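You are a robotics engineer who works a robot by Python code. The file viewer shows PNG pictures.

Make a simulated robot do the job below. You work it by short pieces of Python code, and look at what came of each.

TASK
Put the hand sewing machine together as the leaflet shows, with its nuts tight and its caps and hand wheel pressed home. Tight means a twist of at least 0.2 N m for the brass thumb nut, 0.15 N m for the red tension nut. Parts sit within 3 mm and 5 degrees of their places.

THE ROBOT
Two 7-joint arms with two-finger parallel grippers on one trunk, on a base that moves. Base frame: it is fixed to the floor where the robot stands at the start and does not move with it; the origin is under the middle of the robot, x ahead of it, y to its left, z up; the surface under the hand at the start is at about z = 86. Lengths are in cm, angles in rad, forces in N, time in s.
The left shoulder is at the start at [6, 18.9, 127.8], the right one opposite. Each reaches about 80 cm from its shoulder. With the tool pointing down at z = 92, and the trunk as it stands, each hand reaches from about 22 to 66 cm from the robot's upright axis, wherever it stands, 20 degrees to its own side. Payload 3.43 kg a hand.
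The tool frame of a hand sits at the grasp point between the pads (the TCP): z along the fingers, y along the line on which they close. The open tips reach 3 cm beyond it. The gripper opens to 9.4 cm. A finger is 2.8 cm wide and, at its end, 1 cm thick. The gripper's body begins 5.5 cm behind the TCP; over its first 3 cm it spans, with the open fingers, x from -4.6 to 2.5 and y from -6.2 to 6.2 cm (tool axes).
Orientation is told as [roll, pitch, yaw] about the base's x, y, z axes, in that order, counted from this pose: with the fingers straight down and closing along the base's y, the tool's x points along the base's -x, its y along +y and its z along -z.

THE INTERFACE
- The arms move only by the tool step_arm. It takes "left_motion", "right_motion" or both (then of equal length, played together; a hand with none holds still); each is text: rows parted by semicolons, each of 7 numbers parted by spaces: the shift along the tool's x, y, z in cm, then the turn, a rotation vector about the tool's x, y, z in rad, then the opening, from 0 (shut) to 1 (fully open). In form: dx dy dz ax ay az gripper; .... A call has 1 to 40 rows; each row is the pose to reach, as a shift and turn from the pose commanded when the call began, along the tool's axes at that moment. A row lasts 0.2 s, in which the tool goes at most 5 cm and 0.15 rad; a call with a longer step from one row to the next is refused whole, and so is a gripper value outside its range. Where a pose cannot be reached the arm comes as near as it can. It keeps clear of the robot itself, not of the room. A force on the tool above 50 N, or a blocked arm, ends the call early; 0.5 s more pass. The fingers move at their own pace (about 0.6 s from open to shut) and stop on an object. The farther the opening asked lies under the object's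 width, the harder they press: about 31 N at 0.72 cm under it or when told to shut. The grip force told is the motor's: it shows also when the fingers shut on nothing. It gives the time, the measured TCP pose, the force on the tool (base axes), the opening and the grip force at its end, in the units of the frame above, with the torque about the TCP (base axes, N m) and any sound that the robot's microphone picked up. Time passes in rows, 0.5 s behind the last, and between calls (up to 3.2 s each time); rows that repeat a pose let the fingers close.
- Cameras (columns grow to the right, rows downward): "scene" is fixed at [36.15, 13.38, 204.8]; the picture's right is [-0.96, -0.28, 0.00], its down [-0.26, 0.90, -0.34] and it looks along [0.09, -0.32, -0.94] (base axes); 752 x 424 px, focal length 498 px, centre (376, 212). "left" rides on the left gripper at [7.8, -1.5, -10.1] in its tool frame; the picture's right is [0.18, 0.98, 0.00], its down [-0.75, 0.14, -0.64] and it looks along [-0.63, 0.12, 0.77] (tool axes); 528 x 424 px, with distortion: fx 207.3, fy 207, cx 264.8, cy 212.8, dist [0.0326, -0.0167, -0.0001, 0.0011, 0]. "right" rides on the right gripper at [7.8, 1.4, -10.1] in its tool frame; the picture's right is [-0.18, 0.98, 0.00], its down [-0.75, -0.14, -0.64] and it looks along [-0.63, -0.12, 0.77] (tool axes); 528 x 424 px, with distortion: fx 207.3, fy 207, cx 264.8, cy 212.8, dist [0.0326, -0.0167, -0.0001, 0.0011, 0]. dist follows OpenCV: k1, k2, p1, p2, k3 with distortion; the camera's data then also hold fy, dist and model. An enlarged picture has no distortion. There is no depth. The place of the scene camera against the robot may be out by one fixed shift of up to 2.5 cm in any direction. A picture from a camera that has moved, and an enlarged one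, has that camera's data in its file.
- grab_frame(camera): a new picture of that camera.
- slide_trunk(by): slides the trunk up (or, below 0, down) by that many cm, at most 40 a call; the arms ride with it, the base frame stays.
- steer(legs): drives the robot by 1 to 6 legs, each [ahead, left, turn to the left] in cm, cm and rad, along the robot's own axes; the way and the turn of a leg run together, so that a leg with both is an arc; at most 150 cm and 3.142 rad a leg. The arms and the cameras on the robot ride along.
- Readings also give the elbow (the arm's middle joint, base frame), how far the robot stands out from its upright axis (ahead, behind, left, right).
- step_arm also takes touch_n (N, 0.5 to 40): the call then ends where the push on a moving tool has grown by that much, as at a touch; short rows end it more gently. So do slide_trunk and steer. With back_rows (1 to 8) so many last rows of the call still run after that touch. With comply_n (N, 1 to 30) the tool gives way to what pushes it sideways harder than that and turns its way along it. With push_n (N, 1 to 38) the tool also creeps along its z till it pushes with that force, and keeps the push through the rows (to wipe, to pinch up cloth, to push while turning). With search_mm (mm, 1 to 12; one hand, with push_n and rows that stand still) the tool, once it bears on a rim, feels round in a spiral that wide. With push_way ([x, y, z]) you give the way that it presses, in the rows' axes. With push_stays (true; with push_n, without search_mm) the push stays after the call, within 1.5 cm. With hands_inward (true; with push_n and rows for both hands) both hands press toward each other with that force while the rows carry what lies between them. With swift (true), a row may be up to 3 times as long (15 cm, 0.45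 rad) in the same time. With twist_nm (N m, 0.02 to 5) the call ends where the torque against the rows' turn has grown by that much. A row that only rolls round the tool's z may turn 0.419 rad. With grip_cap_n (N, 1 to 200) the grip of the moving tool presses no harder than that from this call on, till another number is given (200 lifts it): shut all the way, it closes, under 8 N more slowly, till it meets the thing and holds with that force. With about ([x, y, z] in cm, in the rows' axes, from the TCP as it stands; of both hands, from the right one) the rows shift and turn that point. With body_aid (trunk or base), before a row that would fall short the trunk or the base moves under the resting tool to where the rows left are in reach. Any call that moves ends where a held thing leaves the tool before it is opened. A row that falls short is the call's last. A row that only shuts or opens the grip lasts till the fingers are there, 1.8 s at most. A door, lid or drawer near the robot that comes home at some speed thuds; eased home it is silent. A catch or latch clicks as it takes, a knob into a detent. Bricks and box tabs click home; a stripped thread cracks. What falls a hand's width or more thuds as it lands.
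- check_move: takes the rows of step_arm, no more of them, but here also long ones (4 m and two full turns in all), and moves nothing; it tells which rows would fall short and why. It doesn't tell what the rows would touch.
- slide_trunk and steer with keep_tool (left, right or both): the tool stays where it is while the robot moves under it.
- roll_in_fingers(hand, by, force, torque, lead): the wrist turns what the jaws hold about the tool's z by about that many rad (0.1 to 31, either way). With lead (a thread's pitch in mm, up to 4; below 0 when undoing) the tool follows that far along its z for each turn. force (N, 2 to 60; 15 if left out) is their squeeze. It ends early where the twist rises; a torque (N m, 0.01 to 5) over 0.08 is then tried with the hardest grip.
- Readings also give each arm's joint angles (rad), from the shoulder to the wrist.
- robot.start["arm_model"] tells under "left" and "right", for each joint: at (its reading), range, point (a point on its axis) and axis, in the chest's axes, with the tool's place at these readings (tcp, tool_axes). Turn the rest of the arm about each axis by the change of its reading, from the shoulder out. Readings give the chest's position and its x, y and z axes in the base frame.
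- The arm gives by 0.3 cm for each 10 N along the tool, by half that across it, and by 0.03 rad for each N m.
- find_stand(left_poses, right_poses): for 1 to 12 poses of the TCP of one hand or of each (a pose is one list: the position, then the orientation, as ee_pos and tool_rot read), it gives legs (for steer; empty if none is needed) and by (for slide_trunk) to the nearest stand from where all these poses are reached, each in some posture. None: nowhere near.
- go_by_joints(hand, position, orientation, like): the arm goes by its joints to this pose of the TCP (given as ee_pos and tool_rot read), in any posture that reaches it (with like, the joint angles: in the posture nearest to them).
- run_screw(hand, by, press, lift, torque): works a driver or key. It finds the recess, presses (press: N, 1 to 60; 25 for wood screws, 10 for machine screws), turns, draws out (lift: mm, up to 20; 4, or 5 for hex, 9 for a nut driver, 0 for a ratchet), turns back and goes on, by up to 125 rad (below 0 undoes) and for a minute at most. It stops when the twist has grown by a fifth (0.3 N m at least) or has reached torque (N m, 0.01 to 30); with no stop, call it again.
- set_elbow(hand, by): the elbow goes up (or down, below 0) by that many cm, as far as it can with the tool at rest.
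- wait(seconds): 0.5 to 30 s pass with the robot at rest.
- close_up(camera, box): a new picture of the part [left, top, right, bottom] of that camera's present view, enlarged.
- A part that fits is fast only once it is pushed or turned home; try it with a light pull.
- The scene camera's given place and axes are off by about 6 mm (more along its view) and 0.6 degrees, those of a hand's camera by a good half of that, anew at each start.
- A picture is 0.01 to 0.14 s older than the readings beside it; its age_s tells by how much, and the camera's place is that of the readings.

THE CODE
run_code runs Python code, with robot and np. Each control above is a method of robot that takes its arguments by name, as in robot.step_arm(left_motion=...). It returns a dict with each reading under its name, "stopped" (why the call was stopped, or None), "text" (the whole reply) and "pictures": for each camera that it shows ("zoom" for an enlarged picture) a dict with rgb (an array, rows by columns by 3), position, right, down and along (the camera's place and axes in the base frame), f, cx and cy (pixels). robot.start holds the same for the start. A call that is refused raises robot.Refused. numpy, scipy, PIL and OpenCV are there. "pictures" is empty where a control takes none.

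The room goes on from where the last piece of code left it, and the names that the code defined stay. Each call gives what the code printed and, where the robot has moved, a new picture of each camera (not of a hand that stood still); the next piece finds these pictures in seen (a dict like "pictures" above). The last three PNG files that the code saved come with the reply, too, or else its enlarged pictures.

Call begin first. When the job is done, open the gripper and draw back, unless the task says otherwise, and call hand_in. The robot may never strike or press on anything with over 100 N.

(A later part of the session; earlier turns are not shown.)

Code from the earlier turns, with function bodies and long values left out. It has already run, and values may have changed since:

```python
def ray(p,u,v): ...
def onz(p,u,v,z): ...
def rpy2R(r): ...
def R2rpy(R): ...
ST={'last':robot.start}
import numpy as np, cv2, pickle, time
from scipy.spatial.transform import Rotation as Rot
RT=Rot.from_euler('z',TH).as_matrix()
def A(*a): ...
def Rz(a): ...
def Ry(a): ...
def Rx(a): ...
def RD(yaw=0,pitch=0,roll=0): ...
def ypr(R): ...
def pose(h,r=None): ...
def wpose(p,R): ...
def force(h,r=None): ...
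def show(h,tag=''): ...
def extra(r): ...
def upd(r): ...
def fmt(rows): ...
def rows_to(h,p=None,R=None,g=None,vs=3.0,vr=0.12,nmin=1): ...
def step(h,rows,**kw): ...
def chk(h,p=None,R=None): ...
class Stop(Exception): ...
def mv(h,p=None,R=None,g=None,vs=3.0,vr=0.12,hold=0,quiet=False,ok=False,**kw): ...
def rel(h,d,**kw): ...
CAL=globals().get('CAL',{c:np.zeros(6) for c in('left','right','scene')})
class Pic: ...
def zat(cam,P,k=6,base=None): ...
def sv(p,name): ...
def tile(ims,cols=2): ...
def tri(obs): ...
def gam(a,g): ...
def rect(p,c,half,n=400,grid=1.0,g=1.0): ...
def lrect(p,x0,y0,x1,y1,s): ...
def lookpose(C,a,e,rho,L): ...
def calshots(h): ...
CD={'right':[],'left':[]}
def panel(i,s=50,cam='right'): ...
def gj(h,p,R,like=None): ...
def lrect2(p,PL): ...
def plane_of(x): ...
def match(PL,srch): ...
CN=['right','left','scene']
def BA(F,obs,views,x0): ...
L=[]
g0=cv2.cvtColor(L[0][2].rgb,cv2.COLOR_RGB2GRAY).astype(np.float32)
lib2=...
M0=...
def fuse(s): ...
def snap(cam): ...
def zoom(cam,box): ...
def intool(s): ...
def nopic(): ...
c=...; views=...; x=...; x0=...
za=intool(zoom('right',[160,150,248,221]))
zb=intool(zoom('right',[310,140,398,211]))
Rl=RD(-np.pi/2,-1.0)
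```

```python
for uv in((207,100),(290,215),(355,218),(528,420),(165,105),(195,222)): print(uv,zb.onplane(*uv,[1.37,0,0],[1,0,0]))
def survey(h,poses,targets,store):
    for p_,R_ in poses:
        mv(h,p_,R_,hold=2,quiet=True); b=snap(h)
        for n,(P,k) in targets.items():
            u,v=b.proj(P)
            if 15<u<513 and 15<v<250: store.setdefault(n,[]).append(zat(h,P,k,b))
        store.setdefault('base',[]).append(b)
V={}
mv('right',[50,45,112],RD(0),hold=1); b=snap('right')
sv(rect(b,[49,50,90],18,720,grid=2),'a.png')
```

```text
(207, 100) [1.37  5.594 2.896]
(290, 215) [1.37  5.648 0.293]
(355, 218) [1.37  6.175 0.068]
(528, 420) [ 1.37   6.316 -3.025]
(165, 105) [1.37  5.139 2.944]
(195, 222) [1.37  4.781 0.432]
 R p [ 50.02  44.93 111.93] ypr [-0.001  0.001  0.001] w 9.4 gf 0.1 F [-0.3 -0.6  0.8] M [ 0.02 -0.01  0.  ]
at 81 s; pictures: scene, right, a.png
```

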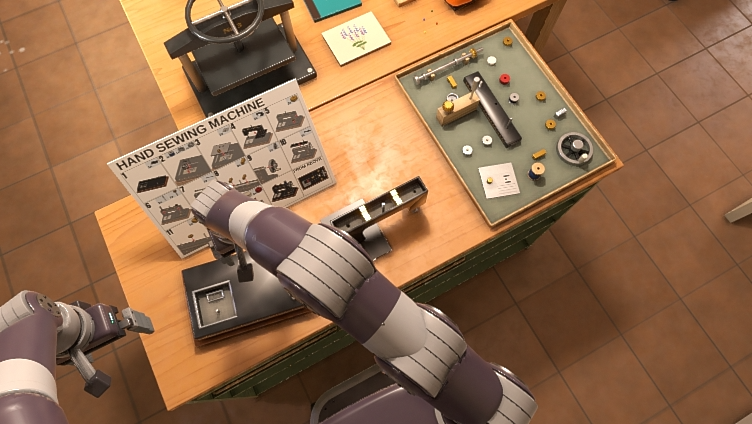

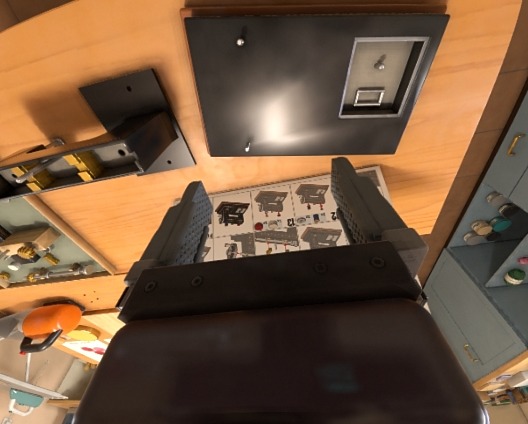

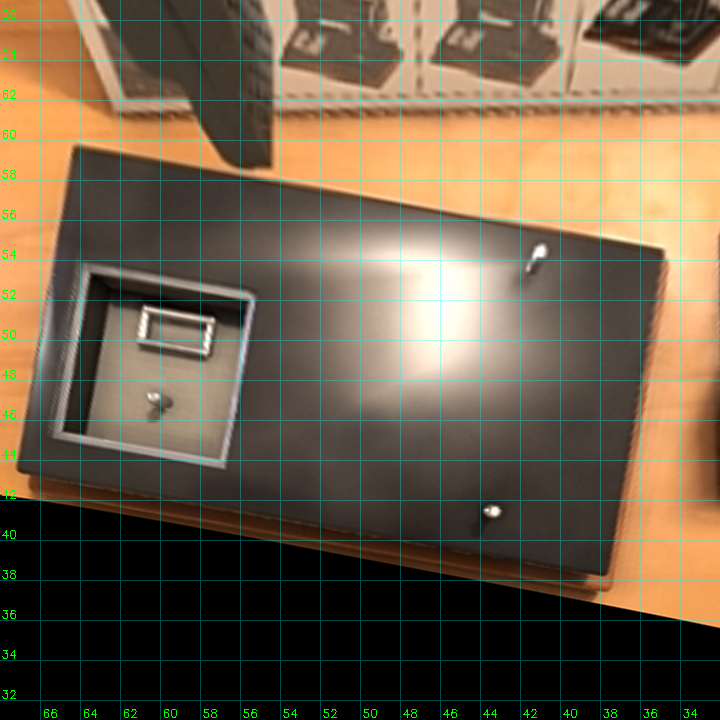

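```python
mv('left',[36,84,122],RD(0),quiet=True)
V={}
survey('right',[([53,59,101],RD(-0.175)),([48,60,101],RD(1.3)),([47,59,102],RD(-1.5)),([46,60,101],RD(0.3))],{'well':(A(48.5,60.3,89),3),'pin':(A(47,60,88.5),6),'slot':(A(50.3,59.3,88.5),6)},V)
survey('right',[([46,44,103],RD(0)),([52,43,104],RD(-0.2)),([48,45,104],RD(-1.4))],{'s1':(A(41.3,43.5,91),6),'s2':(A(53.5,41.5,91),6)},V)
print({k:len(v) for k,v in V.items()})
sv(tile(V['well'],2),'a.png'); sv(tile(V['s1']+V['s2'],3),'b.png')
```

```text
> right hand out of reach, approached as far as the arm can: row 5 (row 5: joint 6 at its end (1 is at the shoulder); short by 1.4 cm and 0.017 rad)
 R p [ 51.74  53.74 104.98] ypr [-0.114  0.001 -0.002] w 9.4 gf 0.0 F [-0.1 -1.1 -0.6] M [-0.02  0.01 -0.01] 
Traceback (most recent call last):
  File "code23", line 4, in <module>
    survey('right',[([53,59,101],RD(-0.175)),([48,60,101],RD(1.3)),([47,59,102],RD(-1.5)),([46,60,101],RD(0.3))],{'well':(A(48.5,60.3,89),3),'pin':(A(47,60,88.5),6),'slot':(A(50.3,59.3,88.5),6)},V)
    ~~~~~~^^^^^^^^^^^^^^^^^^^^^^^^^^^^^^^^^^^^^^^^^^^^^^^^^^^^^^^^^^^^^^^^^^^^^^^^^^^^^^^^^^^^^^^^^^^^^^^^^^^^^^^^^^^^^^^^^^^^^^^^^^^^^^^^^^^^^^^^^^^^^^^^^^^^^^^^^^^^^^^^^^^^^^^^^^^^^^^^^^^^^^^^^^^
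  File "code22", line 5, in survey
    mv(h,p_,R_,hold=2,quiet=True); b=snap(h)
    ~~^^^^^^^^^^^^^^^^^^^^^^^^^^^
Stop: fell short
at 85 s; pictures: scene, right, left
```

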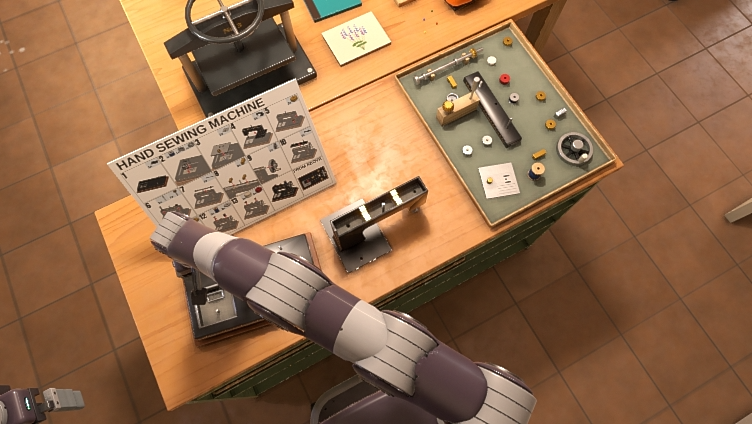

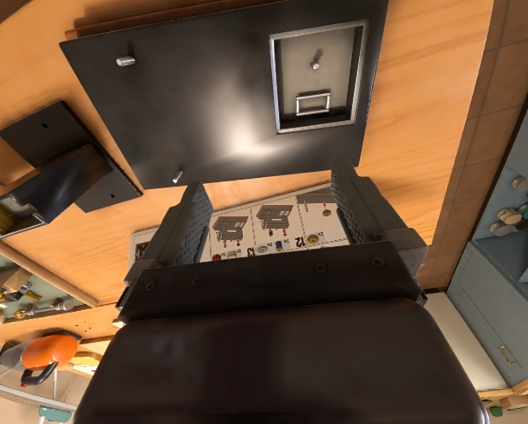

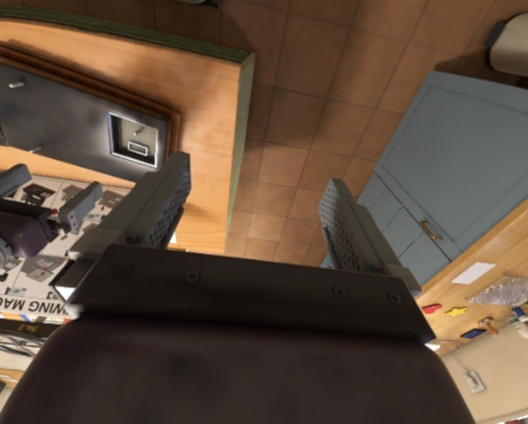

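```python
mv('right',[46,45,112],RD(0),quiet=True)
b=snap('scene')
for z in (15,25,35): print(z,b.onz(365,367,z),b.onz(310,420,z))
print(b.onz(168,410,86),b.onz(490,236,86),b.onz(215,400,0),b.onz(490,285,0))
mv('left',[30,70,118],RD(0,0.5),quiet=True)
print(ST['last']['stands out'],ST['last']['left_joint angles'])
```

```text
15 [24.183 36.804 15.   ] [17.309 61.931 15.   ]
25 [23.75  36.722 25.   ] [17.242 60.514 25.   ]
35 [23.318 36.639 35.   ] [17.174 59.098 35.   ]
[33.077 78.697 86.   ] [34.252 -4.912 86.   ] [40.626 93.334  0.   ] [ 29.746 -23.257   0.   ]
   > left hand out of reach, approached as far as the arm can: row 4 (row 4: joint 6 at its end (1 is at the shoulder); short by 2.4 cm and 0.087 rad)
 L p [ 32.99  76.7  119.76] ypr [0.006 0.251 0.003] w 9.41 gf 0.0 F [ 1.  -0.1 -0.4] M [-0.04  0.05  0.01] 
Traceback (most recent call last):
  File "code24", line 6, in <module>
    mv('left',[30,70,118],RD(0,0.5),quiet=True)
    ~~^^^^^^^^^^^^^^^^^^^^^^^^^^^^^^^^^^^^^^^^^
Stop: fell short
at 88 s; pictures: scene, right, left
```

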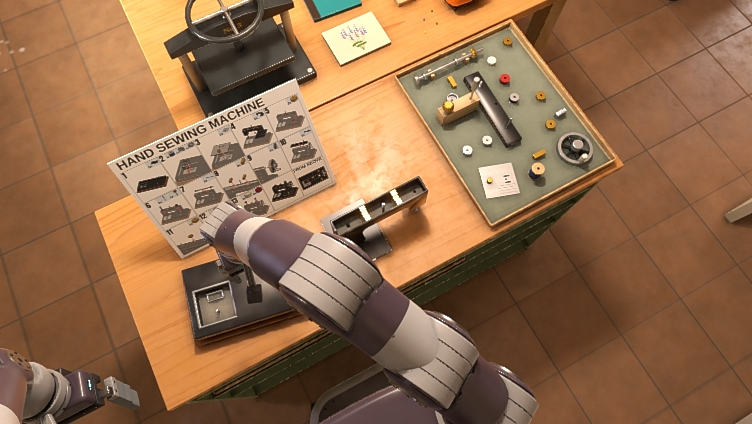

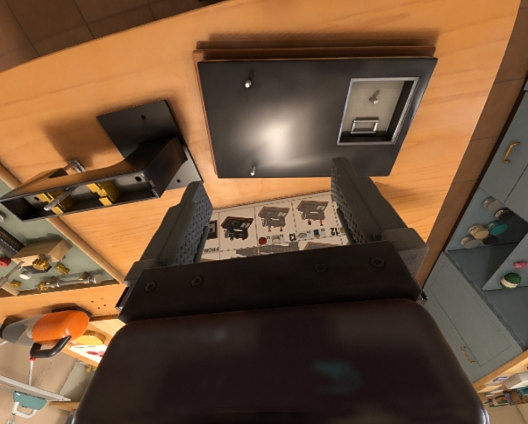

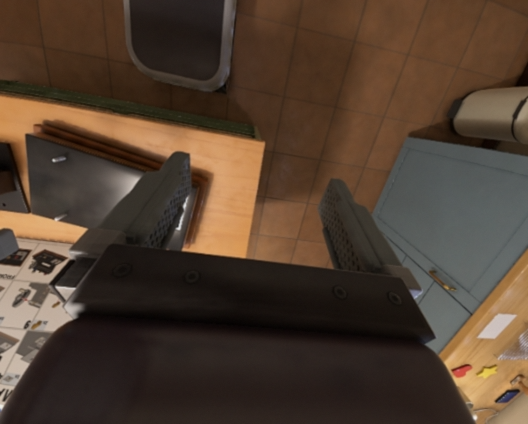

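```python
b=snap('left'); print(b.onz(408,138,0),b.onz(455,100,0),b.onz(228,75,25),b.onz(180,88,25))
lib3=r'''
def stand():
    r=ST['last']; c=RT.T@A(r['chest position']); x=RT.T@A(r['chest axes'][0]); return c,np.arctan2(x[1],x[0])
def drive(u,v,hd=0.0,**kw):
    c,a=stand(); d=Rz(a).T@A(u-c[0],v-c[1],0)
    t=hd-a if abs(hd-a)>0.01 else 0.0
    r=upd(robot.steer(legs=[[float(d[0]),float(d[1]),float(t)]],**kw)); c,a=stand(); print('stand',c.round(1),round(a,3),r['stopped'] or '')
    if r['stopped']: raise Stop(r['stopped'])
def trunk(z,**kw):
    by=z-stand()[0][2]
    if abs(by)>0.5: r=upd(robot.slide_trunk(by=float(by),**kw)); print('trunk',stand()[0][2].round(1),r['stopped'] or '')
'''
exec(lib3); open('lib.py','a').write(lib3)
mv('left',[36,72,122],RD(0),quiet=True)
mv('right',[44,30,116],RD(0),quiet=True)
drive(5,66)
V={}
survey('right',[([53,59,101],RD(-0.175)),([48,60,101],RD(1.3)),([47,59,102],RD(-1.5)),([46,60,101],RD(0.3))],{'well':(A(48.5,60.3,89),3),'pin':(A(47,60,88.5),6),'slot':(A(50.3,59.3,88.5),6)},V)
survey('right',[([46,44,105],RD(0)),([52,43,105],RD(-0.2)),([48,45,106],RD(-1.4))],{'s1':(A(41.3,43.5,91),6),'s2':(A(53.5,41.5,91),6)},V)
print({k:len(v) for k,v in V.items()})
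sv(tile(V['well'],2),'a.png'); sv(tile(V['s1']+V['s2'],3),'b.png')
```

```text
[ 24.01 170.98   0.  ] [ -0.046 188.128   0.   ] [15.516 62.911 25.   ] [24.214 43.368 25.   ]
stand [  4.9  66.1 130.1] 0.006 
{'well': 4, 'pin': 4, 'slot': 4, 'base': 7, 's1': 2, 's2': 3}
at 113 s; pictures: scene, right, left, a.png, b.png
```

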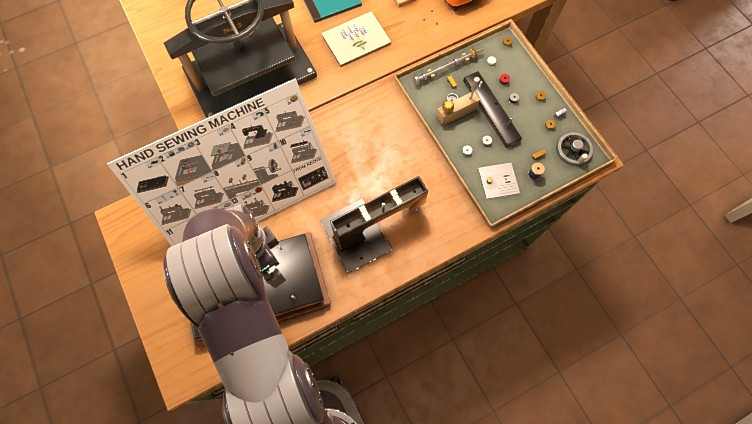

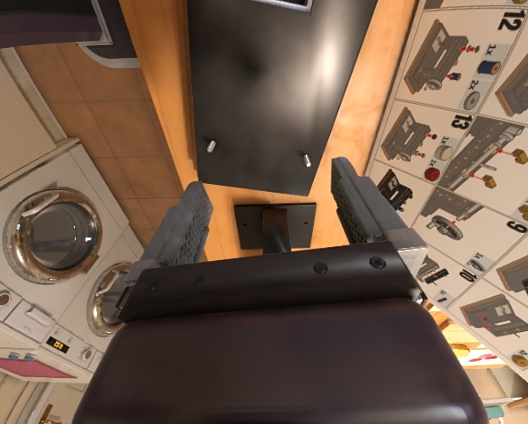

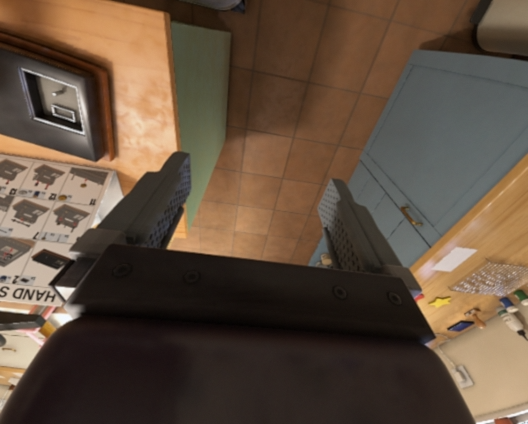

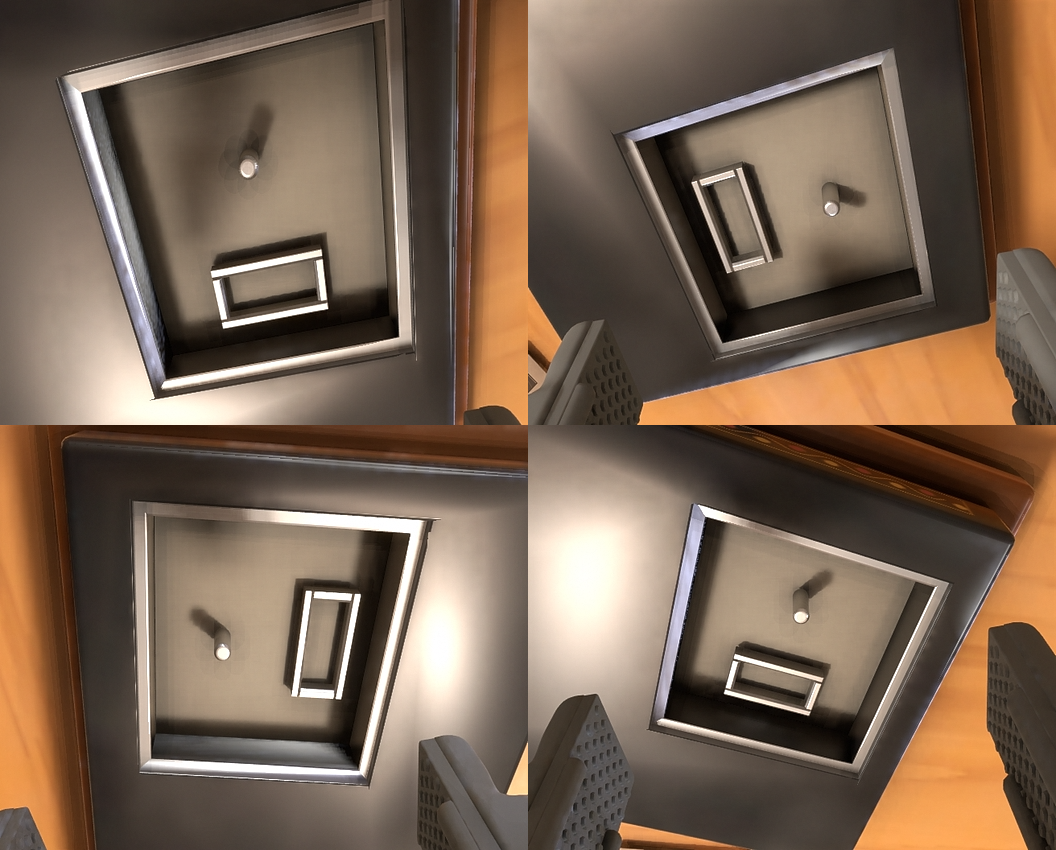

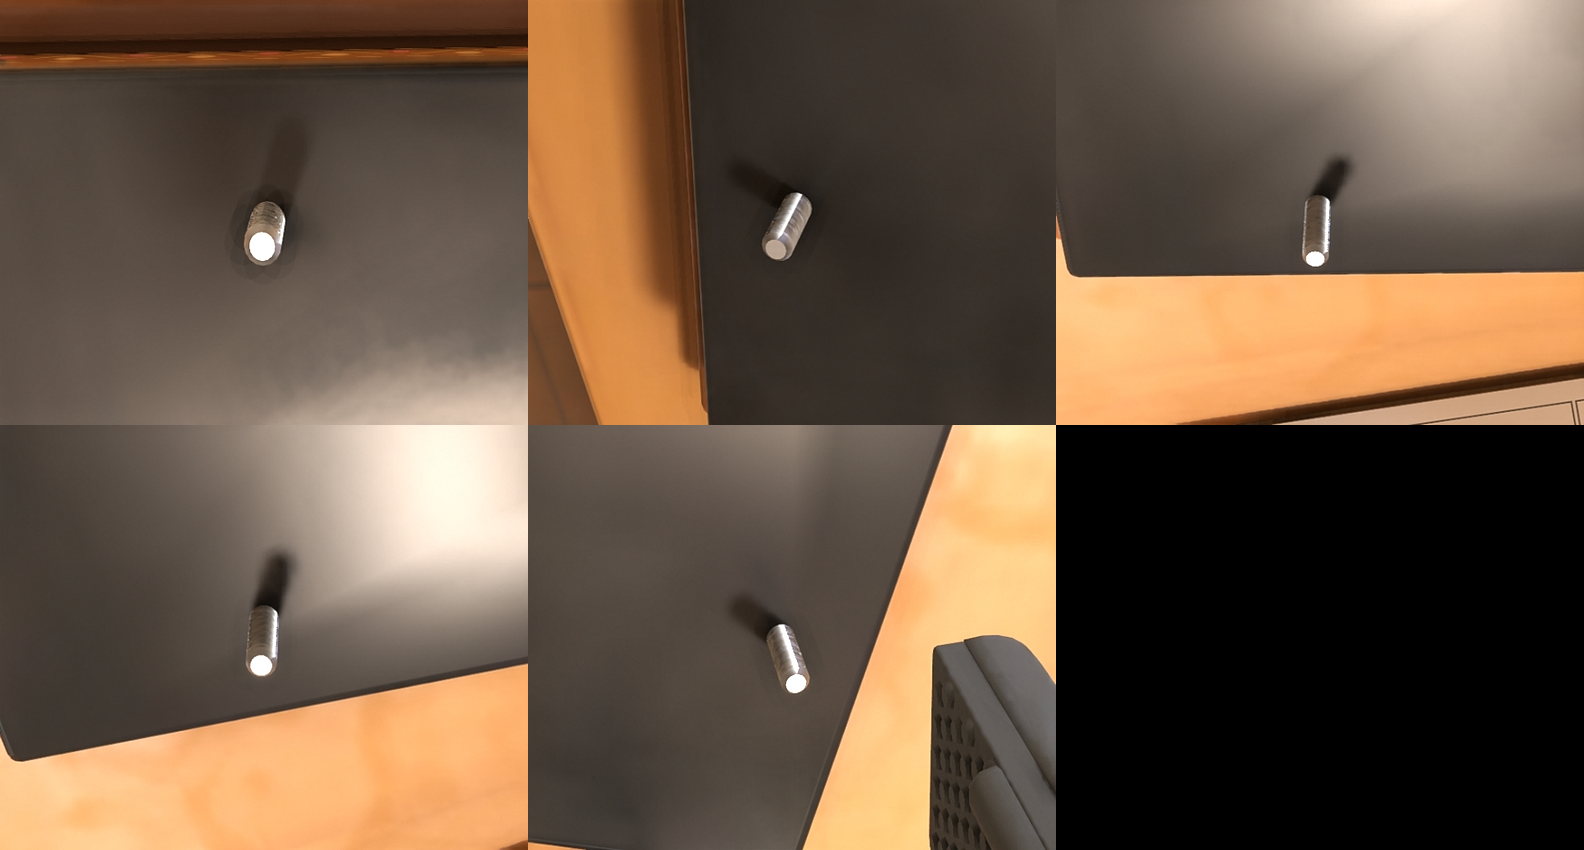

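```python
W=V['well']
def T3(name,obs):
    X,e=tri(obs); print(name,X.round(2),e.round(2)); return X
pin=T3('pin',list(zip(W,[(248,166),(303,208),(223,227),(273,191)])))
NR=T3('NR',list(zip(W,[(58,78),(365,48),(140,347),(164,78)])))
FR=T3('FR',list(zip(W,[(154,398),(86,133),(369,361),(122,304)])))
FL=T3('FL',list(zip(W,[(414,351),(191,359),(436,94),(331,353)])))
NL=T3('NL',list(zip(W[1:],[(407,302),(133,77),(423,158)])))
s1=T3('s1',list(zip(V['s1'],[(262,246),(248,249)])))
s2=T3('s2',list(zip(V['s2'],[(259,258),(261,239),(268,258)])))
print(np.linalg.norm(s1-s2),np.arctan2(*(s2-s1)[1::-1]),np.arctan2(*(FR-NR)[1::-1]),np.arctan2(*(FL-NL)[1::-1]),np.linalg.norm(FR-NR),np.linalg.norm(FL-FR))
sv(tile(V['slot'],2),'a.png')
```

```text
pin [47.05 60.38 90.35] [0.02 0.04 0.01 0.04]
NR [43.49 56.59 91.11] [0.06 0.05 0.01 0.01]
FR [52.03 55.02 91.12] [0.06 0.1  0.02 0.1 ]
FL [53.54 63.67 91.09] [0.08 0.15 0.12 0.04]
NL [44.97 65.1  91.01] [0.07 0.02 0.07]
s1 [41.46 43.57 93.09] [0.02 0.02]
s2 [53.16 41.56 93.23] [0.08 0.11 0.03]
11.880120753754957 -0.16934475453527706 -0.18197911855960625 -0.1652558948414807 8.687259932076712 8.780224402838437
at 113 s; pictures: a.png
```

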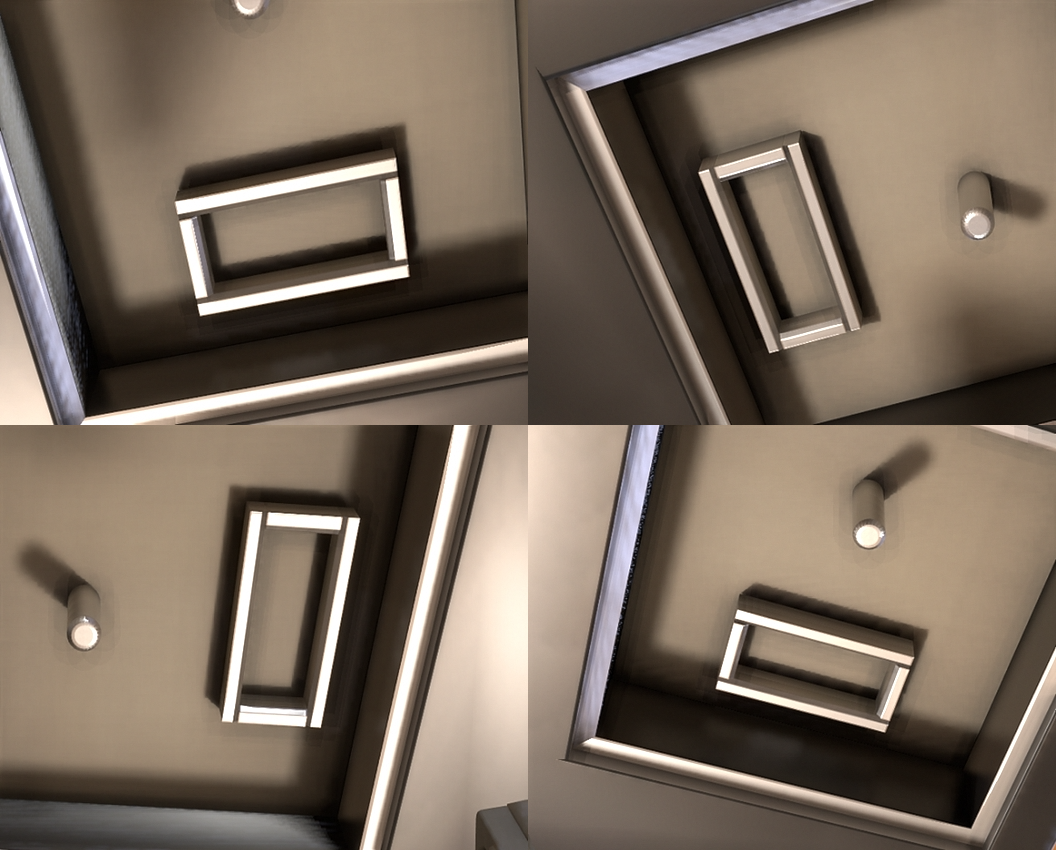

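```python
Q=V['slot']
sNR=T3('sNR',list(zip(Q,[(176,202),(270,143),(222,296),(208,184)])))
sNL=T3('sNL',list(zip(Q,[(396,157),(332,329),(250,87),(385,232)])))
sFL=T3('sFL',list(zip(Q,[(408,277),(240,352),(359,92),(358,307)])))
sFR=T3('sFR',list(zip(Q,[(199,316),(170,171),(321,302),(188,263)])))
pin=T3('pin',list(zip(Q[1:],[(449,225),(85,210),(340,111)]))+[(W[0],(248,166))])
T3('pinbase',list(zip(Q[1:],[(446,186),(83,171),(341,67)])))
MY=-0.172
slot=(sNR+sNL+sFL+sFR)/4
MO=A(*(NR+NL+FR+FL)[:2]/4,0)
def toM(P): return Rz(MY).T@(A(P)-MO)
def frM(*P): return MO+Rz(MY)@A(*P)
for n in 'NR NL FR FL pin slot sNR sNL sFL sFR s1 s2'.split(): print(n,toM(globals()[n]).round(2))
def rectM(p,c,half,n=400,grid=1.0,g=1.0,O=None,yaw=None):
    import copy; q=copy.copy(p); O=MO if O is None else A(O); yaw=MY if yaw is None else yaw
    q.p0=Rz(yaw).T@(p.p0-O); q.R0=Rz(yaw).T@p.R0; return rect(q,c,half,n,grid,g)
sv(tile([rectM(w,[0,0,91.08],5,500) for w in W],2),'a.png')
```

```text
sNR [49.41 58.11 89.26] [0.06 0.05 0.02 0.02]
sNL [50.04 61.69 89.28] [0.05 0.04 0.02 0.04]
sFL [51.89 61.37 89.24] [0.07 0.05 0.04 0.08]
sFR [51.24 57.77 89.25] [0.05 0.06 0.01 0.06]
pin [47.05 60.37 90.43] [0.04 0.01 0.04 0.01]
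pinbase [47.03 60.42 88.51] [0.04 0.   0.04]
NR [-4.35 -4.31 91.11]
NL [-4.35  4.32 91.01]
FR [ 4.34 -4.4  91.12]
FL [ 4.35  4.38 91.09]
pin [-1.49  0.02 90.43]
slot [ 2.17  0.01 89.26]
sNR [ 1.23 -1.81 89.26]
sNL [ 1.23  1.83 89.28]
sFL [ 3.11  1.83 89.24]
sFR [ 3.1  -1.82 89.25]
s1 [ -4.12 -17.49  93.09]
s2 [  7.76 -17.46  93.23]
at 113 s; pictures: a.png
```

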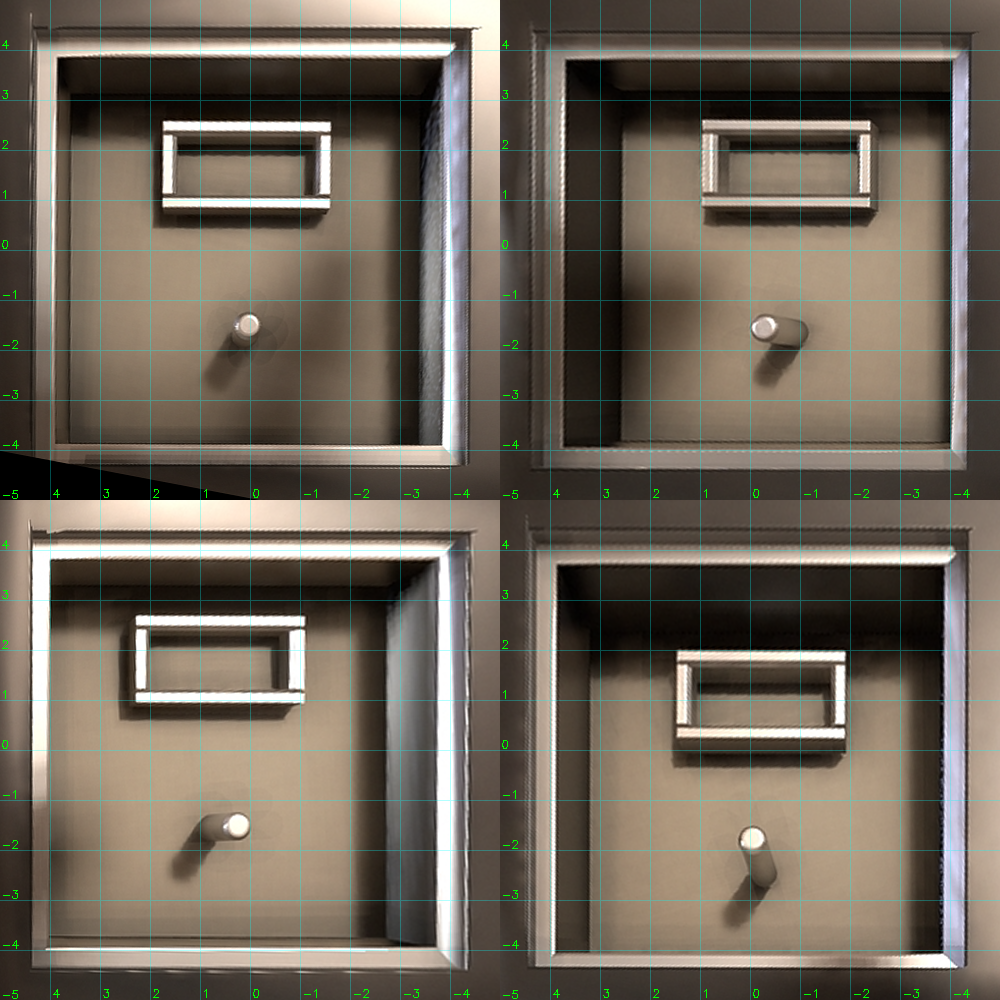

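```python
VB=V
mv('right',[46,47,120],RD(0),quiet=True)
drive(4,36)
V={}
survey('right',[([54,17,116],RD(0)),([50,22,117],RD(1.4)),([50,12,117],RD(-1.4)),([44,17,116],RD(0))],{'top':(A(50,17,101),2.2),'head':(A(50,10,101),4),'pillar':(A(50,23,101),4),'mid':(A(50,17,102),4)},V)
print({k:len(v) for k,v in V.items()})
sv(tile([gam(v.rgb,0.7) for v in V['top']],2),'a.png')
```

```text
stand [  3.9  36.3 130. ] 0.007 
{'top': 4, 'head': 3, 'pillar': 3, 'mid': 4, 'base': 4}
at 132 s; pictures: scene, right, left, a.png
```

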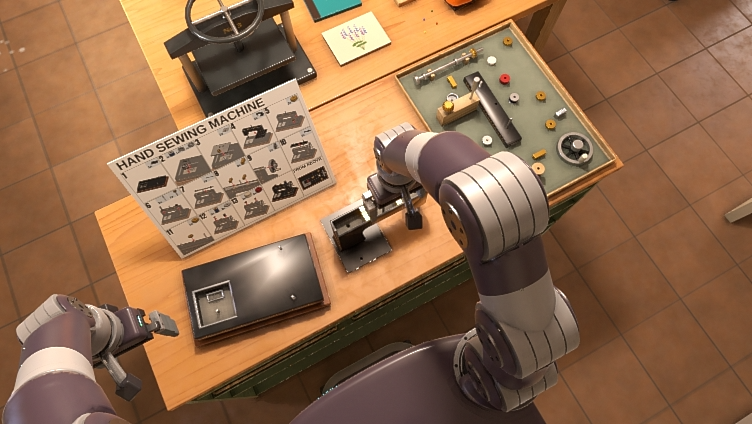

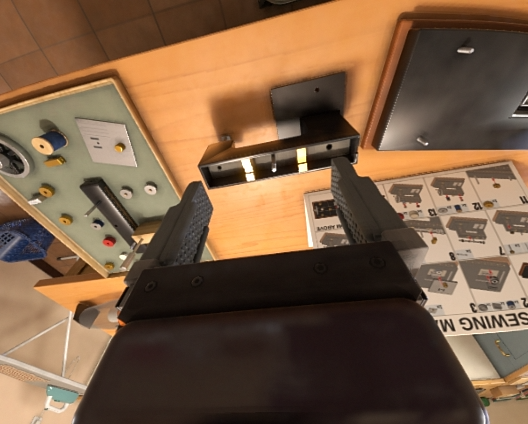

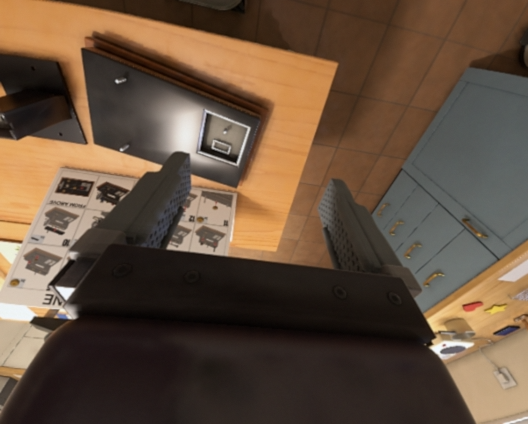

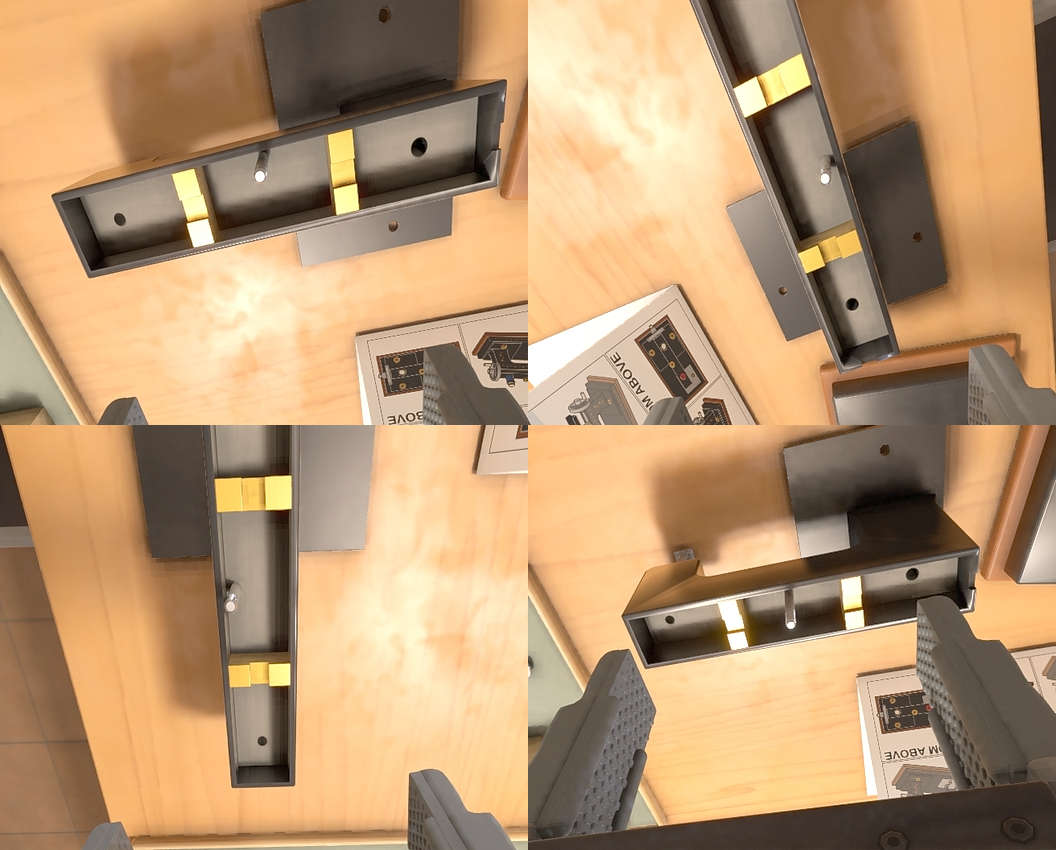

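```python
VF=V; Q=V['top']
def TT(name,Q,pts): return T3(name,[(q,p) for q,p in zip(Q,pts) if p is not None])
hN=TT('hN',Q,[(52,194),None,(232,362),(94,192)]); hF=TT('hF',Q,[(88,278),None,(295,361),(117,244)])
pN=TT('pN',Q,[(506,80),(372,353),None,(451,121)]); pF=TT('pF',Q,[(498,186),(315,372),None,(447,186)])
st=TT('stud',Q,[(261,176),(297,178),(231,180),(263,200)])
nh=TT('nh',Q,[(120,219),None,(262,316),(141,194)]); ph=TT('ph',Q,[(419,147),(324,304),None,(384,149)])
fN=TT('fN',Q,[(384,15),(389,237),None,(357,25)]); fF=TT('fF',Q,[(393,226),(255,290),None,None])
cNR=TT('cNR',Q,[(261,13),(388,121),(151,134),(255,23)]); cFR=TT('cFR',Q,[(302,267),(198,208),(366,125),None]); cFL=TT('cFL',Q,[(452,235),(259,341),None,None])
d=(pN+pF-hN-hF); FY=np.arctan2(d[1],d[0])+np.pi/2; print(FY-2*np.pi*0, np.linalg.norm(fN-fF))
FO=A(*(fN+fF)[:2]/2,0)
for n in 'hN hF pN pF st nh ph fN fF cNR cFR cFL'.split(): print(n,(Rz(FY).T@(globals()[n]-FO)).round(2))
nopic()
```

```text
hN [47.67  6.22 99.03] [0.05 0.02 0.04]
hF [51.96  6.11 98.79] [0.01 0.   0.  ]
pN [47.26 28.71 98.92] [0.07 0.07 0.08]
pF [51.35 28.7  99.21] [0.17 0.14 0.03]
stud [ 48.41  17.18 102.51] [0.05 0.07 0.03 0.05]
nh [49.77  8.19 96.08] [0.05 0.02 0.04]
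ph [49.44 25.43 96.37] [0.06 0.06 0.07]
fN [43.55 25.43 87.34] [0.04 0.05 0.04]
fF [55.19 25.49 87.97] [0.05 0.05]
cNR [42.05 18.06 87.51] [0.1  0.1  0.08 0.09]
cFR [56.99 18.32 87.58] [0.   0.13 0.13]
cFL [56.78 30.02 87.51] [0.06 0.06]
3.164268325187447 11.652575245796074
hN [ 2.13 19.2  99.03]
hF [-2.15 19.41 98.79]
pN [ 2.04 -3.29 98.92]
pF [-2.05 -3.19 99.21]
st [  1.15   8.26 102.51]
nh [-0.01 17.27 96.08]
ph [-0.06  0.03 96.37]
fN [ 5.82 -0.1  87.34]
fF [-5.82  0.1  87.97]
cNR [ 7.49  7.24 87.51]
cFR [-7.46  7.31 87.58]
cFL [-7.51 -4.39 87.51]
at 132 s; pictures: n.png
```

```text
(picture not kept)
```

```python
mv('right',[46,17,120],RD(0),quiet=True)
drive(5,-8)
mv('right',[60,-27,116],RD(0,-0.15),hold=2); b=snap('right'); S=snap('scene')
zs=zoom('scene',[385,10,630,232])
sv(rect(zs,[62,-27,88.5],27,900,grid=2),'a.png')
```

```text
stand [  5.1  -8.1 130.1] 0.01 
 R p [ 60.09 -26.88 116.13] ypr [-0.001 -0.146  0.002] w 9.4 gf 0.0 F [-0.   1.1  0. ] M [-0.04  0.01 -0.04]
at 137 s; pictures: scene, right, left, a.png
```

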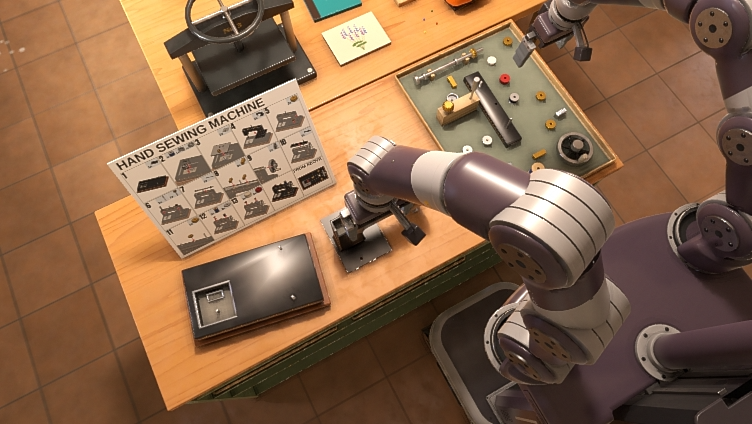

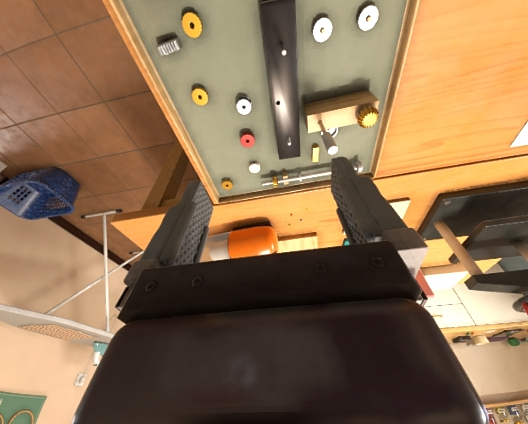

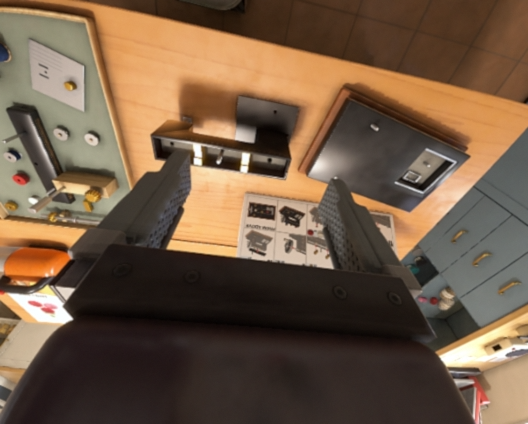

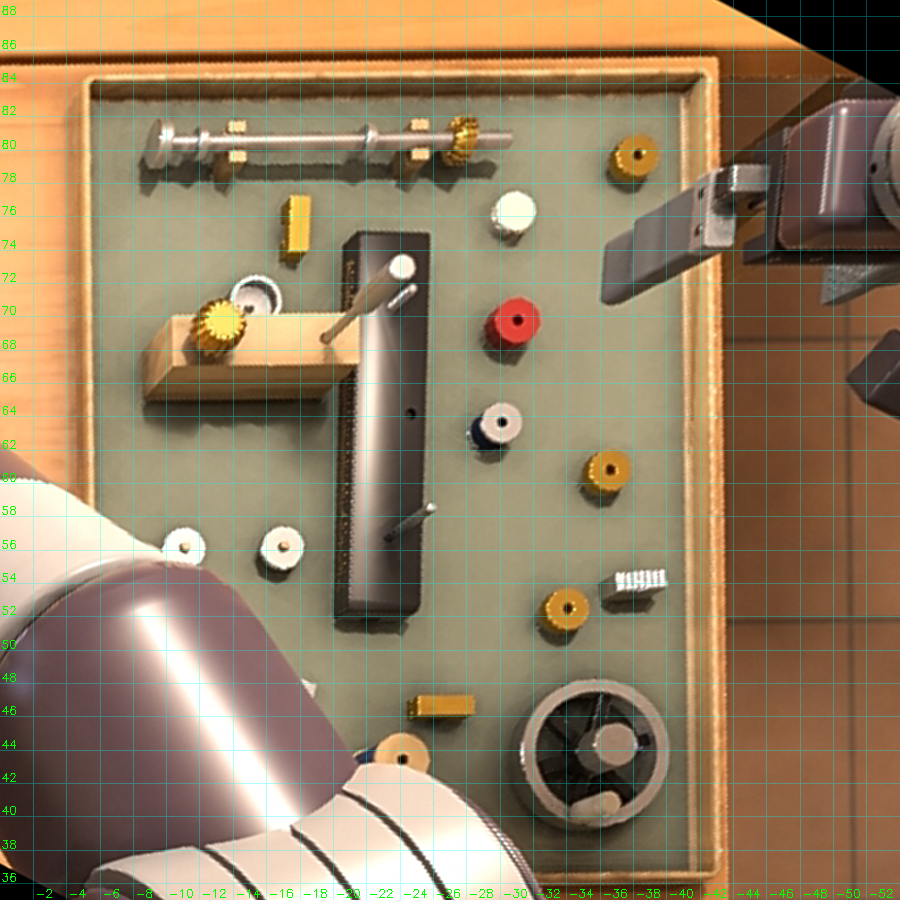

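```python
TG=dict(case=(71,-15,88.5),bob=(63.2,-29.5,89),dog=(54,-38,89),nA=(52.3,-33.7,88.5),nB=(60.5,-36.3,88.5),nC=(79.4,-38,88.5),red=(69.6,-30.6,89),cap=(76,-30.7,88.5),b1=(75.4,-17.7,88.5),b2=(46.5,-26.5,88.5),d1=(56,-11,89),d2=(56,-17,89),spool=(42.3,-22.3,90),gear=(66.5,-11,94),nbar=(66.5,-17,99))
TG={k:(A(v),6) for k,v in TG.items()}
TG.update(plate=(A(44,-15,88),3),wheel=(A(43.7,-35.5,89),3),cover=(A(63.5,-23,89),2),shaft=(A(80.5,-19,90),3),block=(A(67,-14,94),3))
VT={}
PS=[([42,-25,112],RD(0)),([54,-32,110],RD(0)),([54,-14,112],RD(0)),([63,-30,111],RD(0,-0.1)),([62,-22,112],RD(1.3)),([62,-24,112],RD(-1.3)),([48,-30,111],RD(-1.4)),([48,-24,111],RD(1.4))]
for p_,R_ in PS:
    c=chk('right',p_,R_)
    if not c.startswith('every'): print(p_,c[:120]); continue
    survey('right',[(p_,R_)],TG,VT)
print({k:len(v) for k,v in VT.items()})
sv(tile([cv2.resize(v.rgb,None,fx=.75,fy=.75) for v in VT['block']],3),'a.png')
```

```text
{'case': 7, 'bob': 8, 'dog': 6, 'nA': 6, 'nB': 7, 'red': 8, 'b1': 7, 'b2': 6, 'd1': 5, 'd2': 6, 'spool': 6, 'gear': 6, 'plate': 5, 'wheel': 5, 'cover': 8, 'block': 7, 'base': 8, 'nC': 7, 'cap': 7, 'nbar': 6, 'shaft': 6}
at 160 s; pictures: scene, right, a.png
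```

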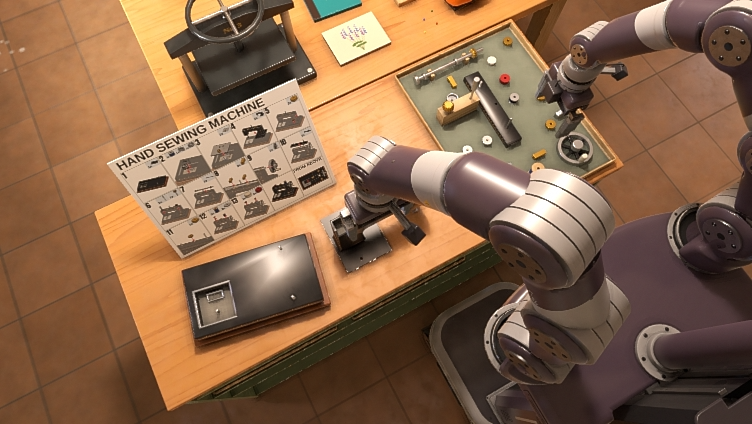

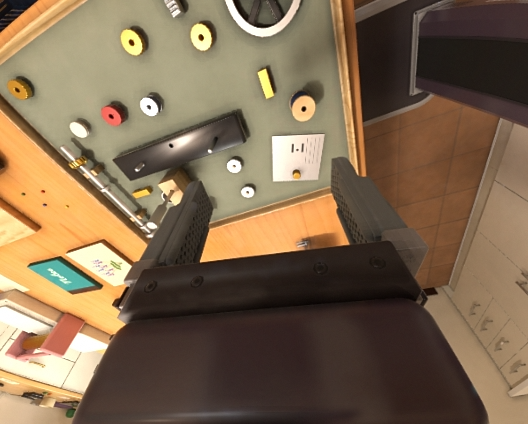

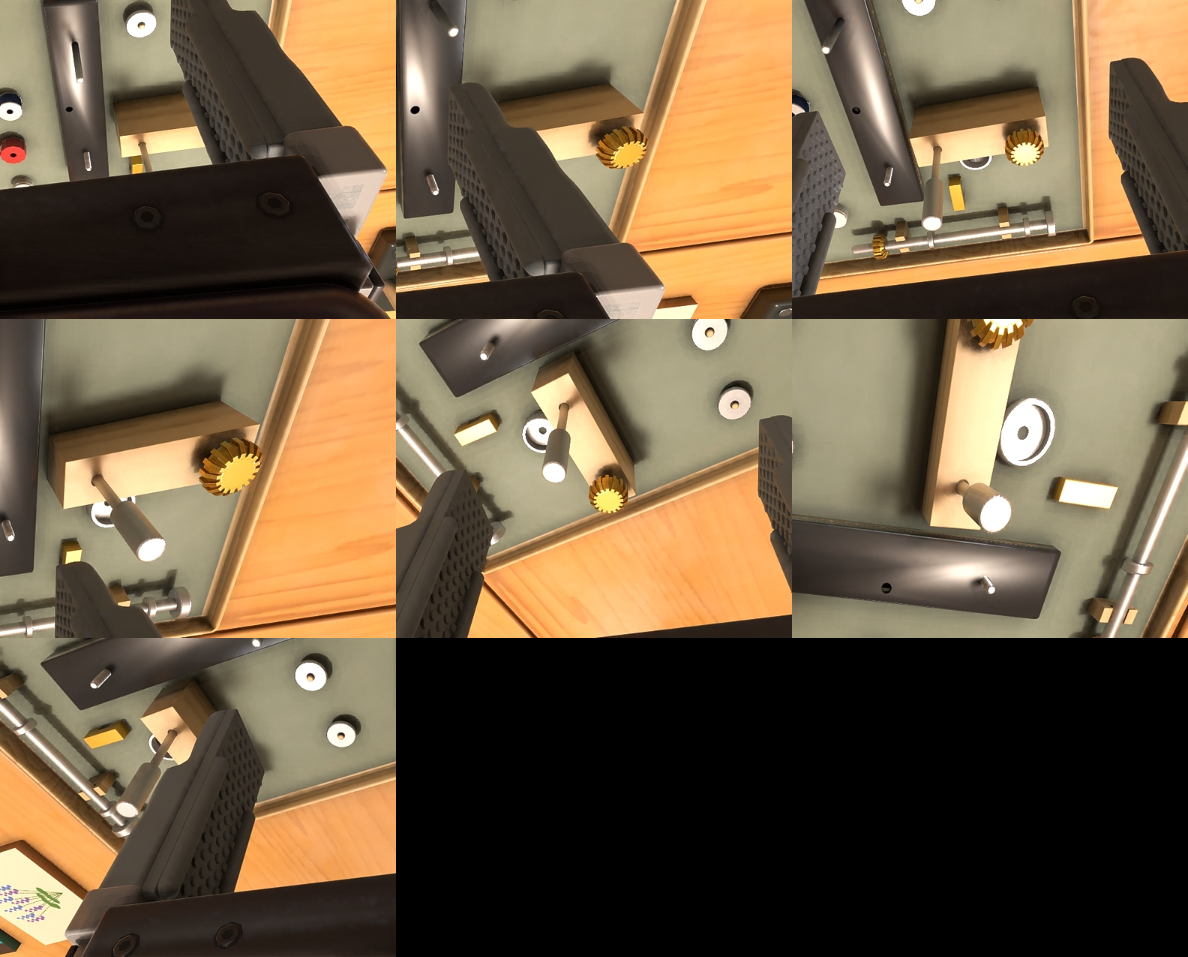

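```python
lib4=r'''
from scipy.optimize import minimize
def samp(img,uv):
    s=uv.shape[:-1]; uv=uv.reshape(-1,2).astype(np.float32); n=len(uv); w=1000 if n>1000 else n; pad=(-n)%w
    uv=np.r_[uv,np.zeros((pad,2),np.float32)].reshape(-1,w,2)
    o=cv2.remap(img,uv[...,0],uv[...,1],cv2.INTER_LINEAR,borderMode=cv2.BORDER_REPLICATE)
    return o.reshape(-1,3)[:n].reshape(*s,3)
def fimg(p):
    if not hasattr(p,'fl'): p.fl=cv2.GaussianBlur(np.sqrt(p.rgb.astype(np.float32)/255),(0,0),0.8)
    return p.fl
def escore(p,P,N,d):
    e=np.linalg.norm(samp(fimg(p),p.proj(P+N*d))-samp(fimg(p),p.proj(P-N*d)),axis=-1)
    return e/(e+0.15)
ANG=np.arange(48)*2*np.pi/48; UN=np.stack([np.cos(ANG),np.sin(ANG),0*ANG],1)
def circ_view(p,c,rs,rng=0.8,st=0.05,d=0.05,U=None,B=None):
    U=UN if U is None else U; B=np.eye(3) if B is None else B
    t=np.arange(-rng,rng+1e-6,st); G=np.stack([*np.meshgrid(t,t),np.zeros((len(t),len(t)))],-1).reshape(-1,3)@B.T+A(c)
    U=U@B.T; s=sum(escore(p,G[:,None]+U*r,U,d).mean(1) for r in rs)/len(rs)
    i=s.argmax(); return G[i],s[i]
def fitc(pics,c,rs,rng=0.9,fixz=False,fixr=False,name='',thr=0.75):
    c=A(c); rs=list(rs)
    for it in range(2):
        cs=[circ_view(p,c,rs,rng if it==0 else 0.4) for p in pics]; sc=A([s for _,s in cs])
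        use=[i for i in range(len(pics)) if sc[i]>thr*sc.max()]
        if len(use)>1 and not fixz:
            while True:
                X,e=tri([(pics[i],pics[i].proj(cs[i][0])) for i in use])
                if e.max()<0.15 or len(use)<=2: break
                use.pop(int(e.argmax()))
            c=X
        else: c=np.median([cs[i][0] for i in use],0)
    ps=[pics[i] for i in use]
    def cost(x,d): 
        cc=A(x[0],x[1],c[2] if fixz else x[2]); return -np.mean([escore(p,cc+UN*r,UN,d).mean() for p in ps for r in (rs if fixr else x[3:])])
    x=np.r_[c,rs]
    for d in(0.07,0.035): x=minimize(cost,x,args=(d,),method='Nelder-Mead',options=dict(initial_simplex=np.r_[[x],x+np.eye(len(x))*0.05],xatol=2e-3,fatol=1e-5)).x
    if fixz: x[2]=c[2]
    if fixr: x[3:]=rs
    off=A([circ_view(p,x[:3],x[3:],0.16,0.02,0.03)[0]-x[:3] for p in ps])
    print(name,x.round(2),'views',use,'score %.2f'%-cost(x,0.035),'spread',off[:,:2].std(0).round(2))
    return x,ps,off
def draw(p,curves,col=(0,255,0),im=None,g=1,closed=False):
    im=(gam(p.rgb,g) if g!=1 else p.rgb.copy()) if im is None else im
    for C in curves:
        uv=p.proj(A(C))
        if len(uv)==1: cv2.drawMarker(im,tuple(int(round(a)) for a in uv[0]),col,cv2.MARKER_CROSS,9)
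        else: cv2.polylines(im,[np.round(uv*16).astype(np.int32)],closed,col,1,cv2.LINE_AA,4)
    return im
def ring(c,r,B=None):
    U=np.r_[UN,UN[:1]]; return A(c)+(U if B is None else U@B.T)*r
def crop(p,P,half,im=None,n=200):
    im=p.rgb if im is None else im; u,v=p.proj(P); o,R=p.ext(); h=half*p.f/((A(P)-o)@R[:,2])
    M=A([[n/2/h,0,n/2-u*n/2/h],[0,n/2/h,n/2-v*n/2/h]]); return cv2.warpAffine(im,M,(n,n),flags=cv2.INTER_AREA if h>n/2 else cv2.INTER_CUBIC)
'''
exec(lib4); open('lib.py','a').write(lib4)
FIT={}; ims=[]
for n,z,rs in [('bob',89.5,(1.1,.33)),('nA',89,(1.25,.3)),('nB',89,(1.25,.3)),('nC',89,(1.25,.3)),('red',89.3,(1.3,.3)),('cap',89,(1.1,)),('d1',88.8,(1.2,)),('d2',88.8,(1.2,)),('spool',91.5,(1.55,.35)),('case',88.7,(1.5,))]:
    c=TG[n][0].copy(); c[2]=z
    x,ps,off=fitc(VT[n],c,rs,name=n); FIT[n]=(x,ps,off)
    ims+=[crop(p,x[:3]-A(0,0,.4),2.2,draw(p,[ring(x[:3],r) for r in x[3:]])) for p in (ps[0],ps[len(ps)//2],ps[-1])]
sv(tile(ims,6),'a.png')
```

```text
bob [ 63.65 -30.66  88.12   1.19   0.3 ] views [0, 1, 2, 3, 4, 5, 6, 7] score 0.56 spread [0.05 0.07]
nA [ 52.54 -34.82  87.82   1.24   0.33] views [0, 1, 2, 3, 4, 5] score 0.55 spread [0.04 0.06]
nB [ 60.95 -37.41  87.79   1.25   0.32] views [0, 1, 2, 3, 4, 6] score 0.49 spread [0.05 0.07]
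nC [ 79.85 -38.99  87.85   1.24   0.33] views [0, 2, 3, 5, 6] score 0.51 spread [0.06 0.05]
red [ 69.75 -31.55  88.24   1.34   0.32] views [0, 1, 3, 4, 5, 6, 7] score 0.55 spread [0.06 0.05]
cap [ 76.46 -31.7   87.76   1.18] views [0, 1, 2, 3, 5, 6] score 0.44 spread [0.07 0.08]
d1 [ 55.91 -11.6   88.87   1.18] views [2] score 0.74 spread [0. 0.]
d2 [ 56.29 -17.7   87.64   1.23] views [0, 1, 2, 3, 4, 5] score 0.52 spread [0.05 0.08]
spool [ 42.81 -23.26  90.43   1.59   0.35] views [1, 3] score 0.45 spread [0.04 0.08]
case [ 70.87 -16.08  88.8    1.48] views [5] score 0.76 spread [0. 0.]
at 160 s; pictures: a.png
```

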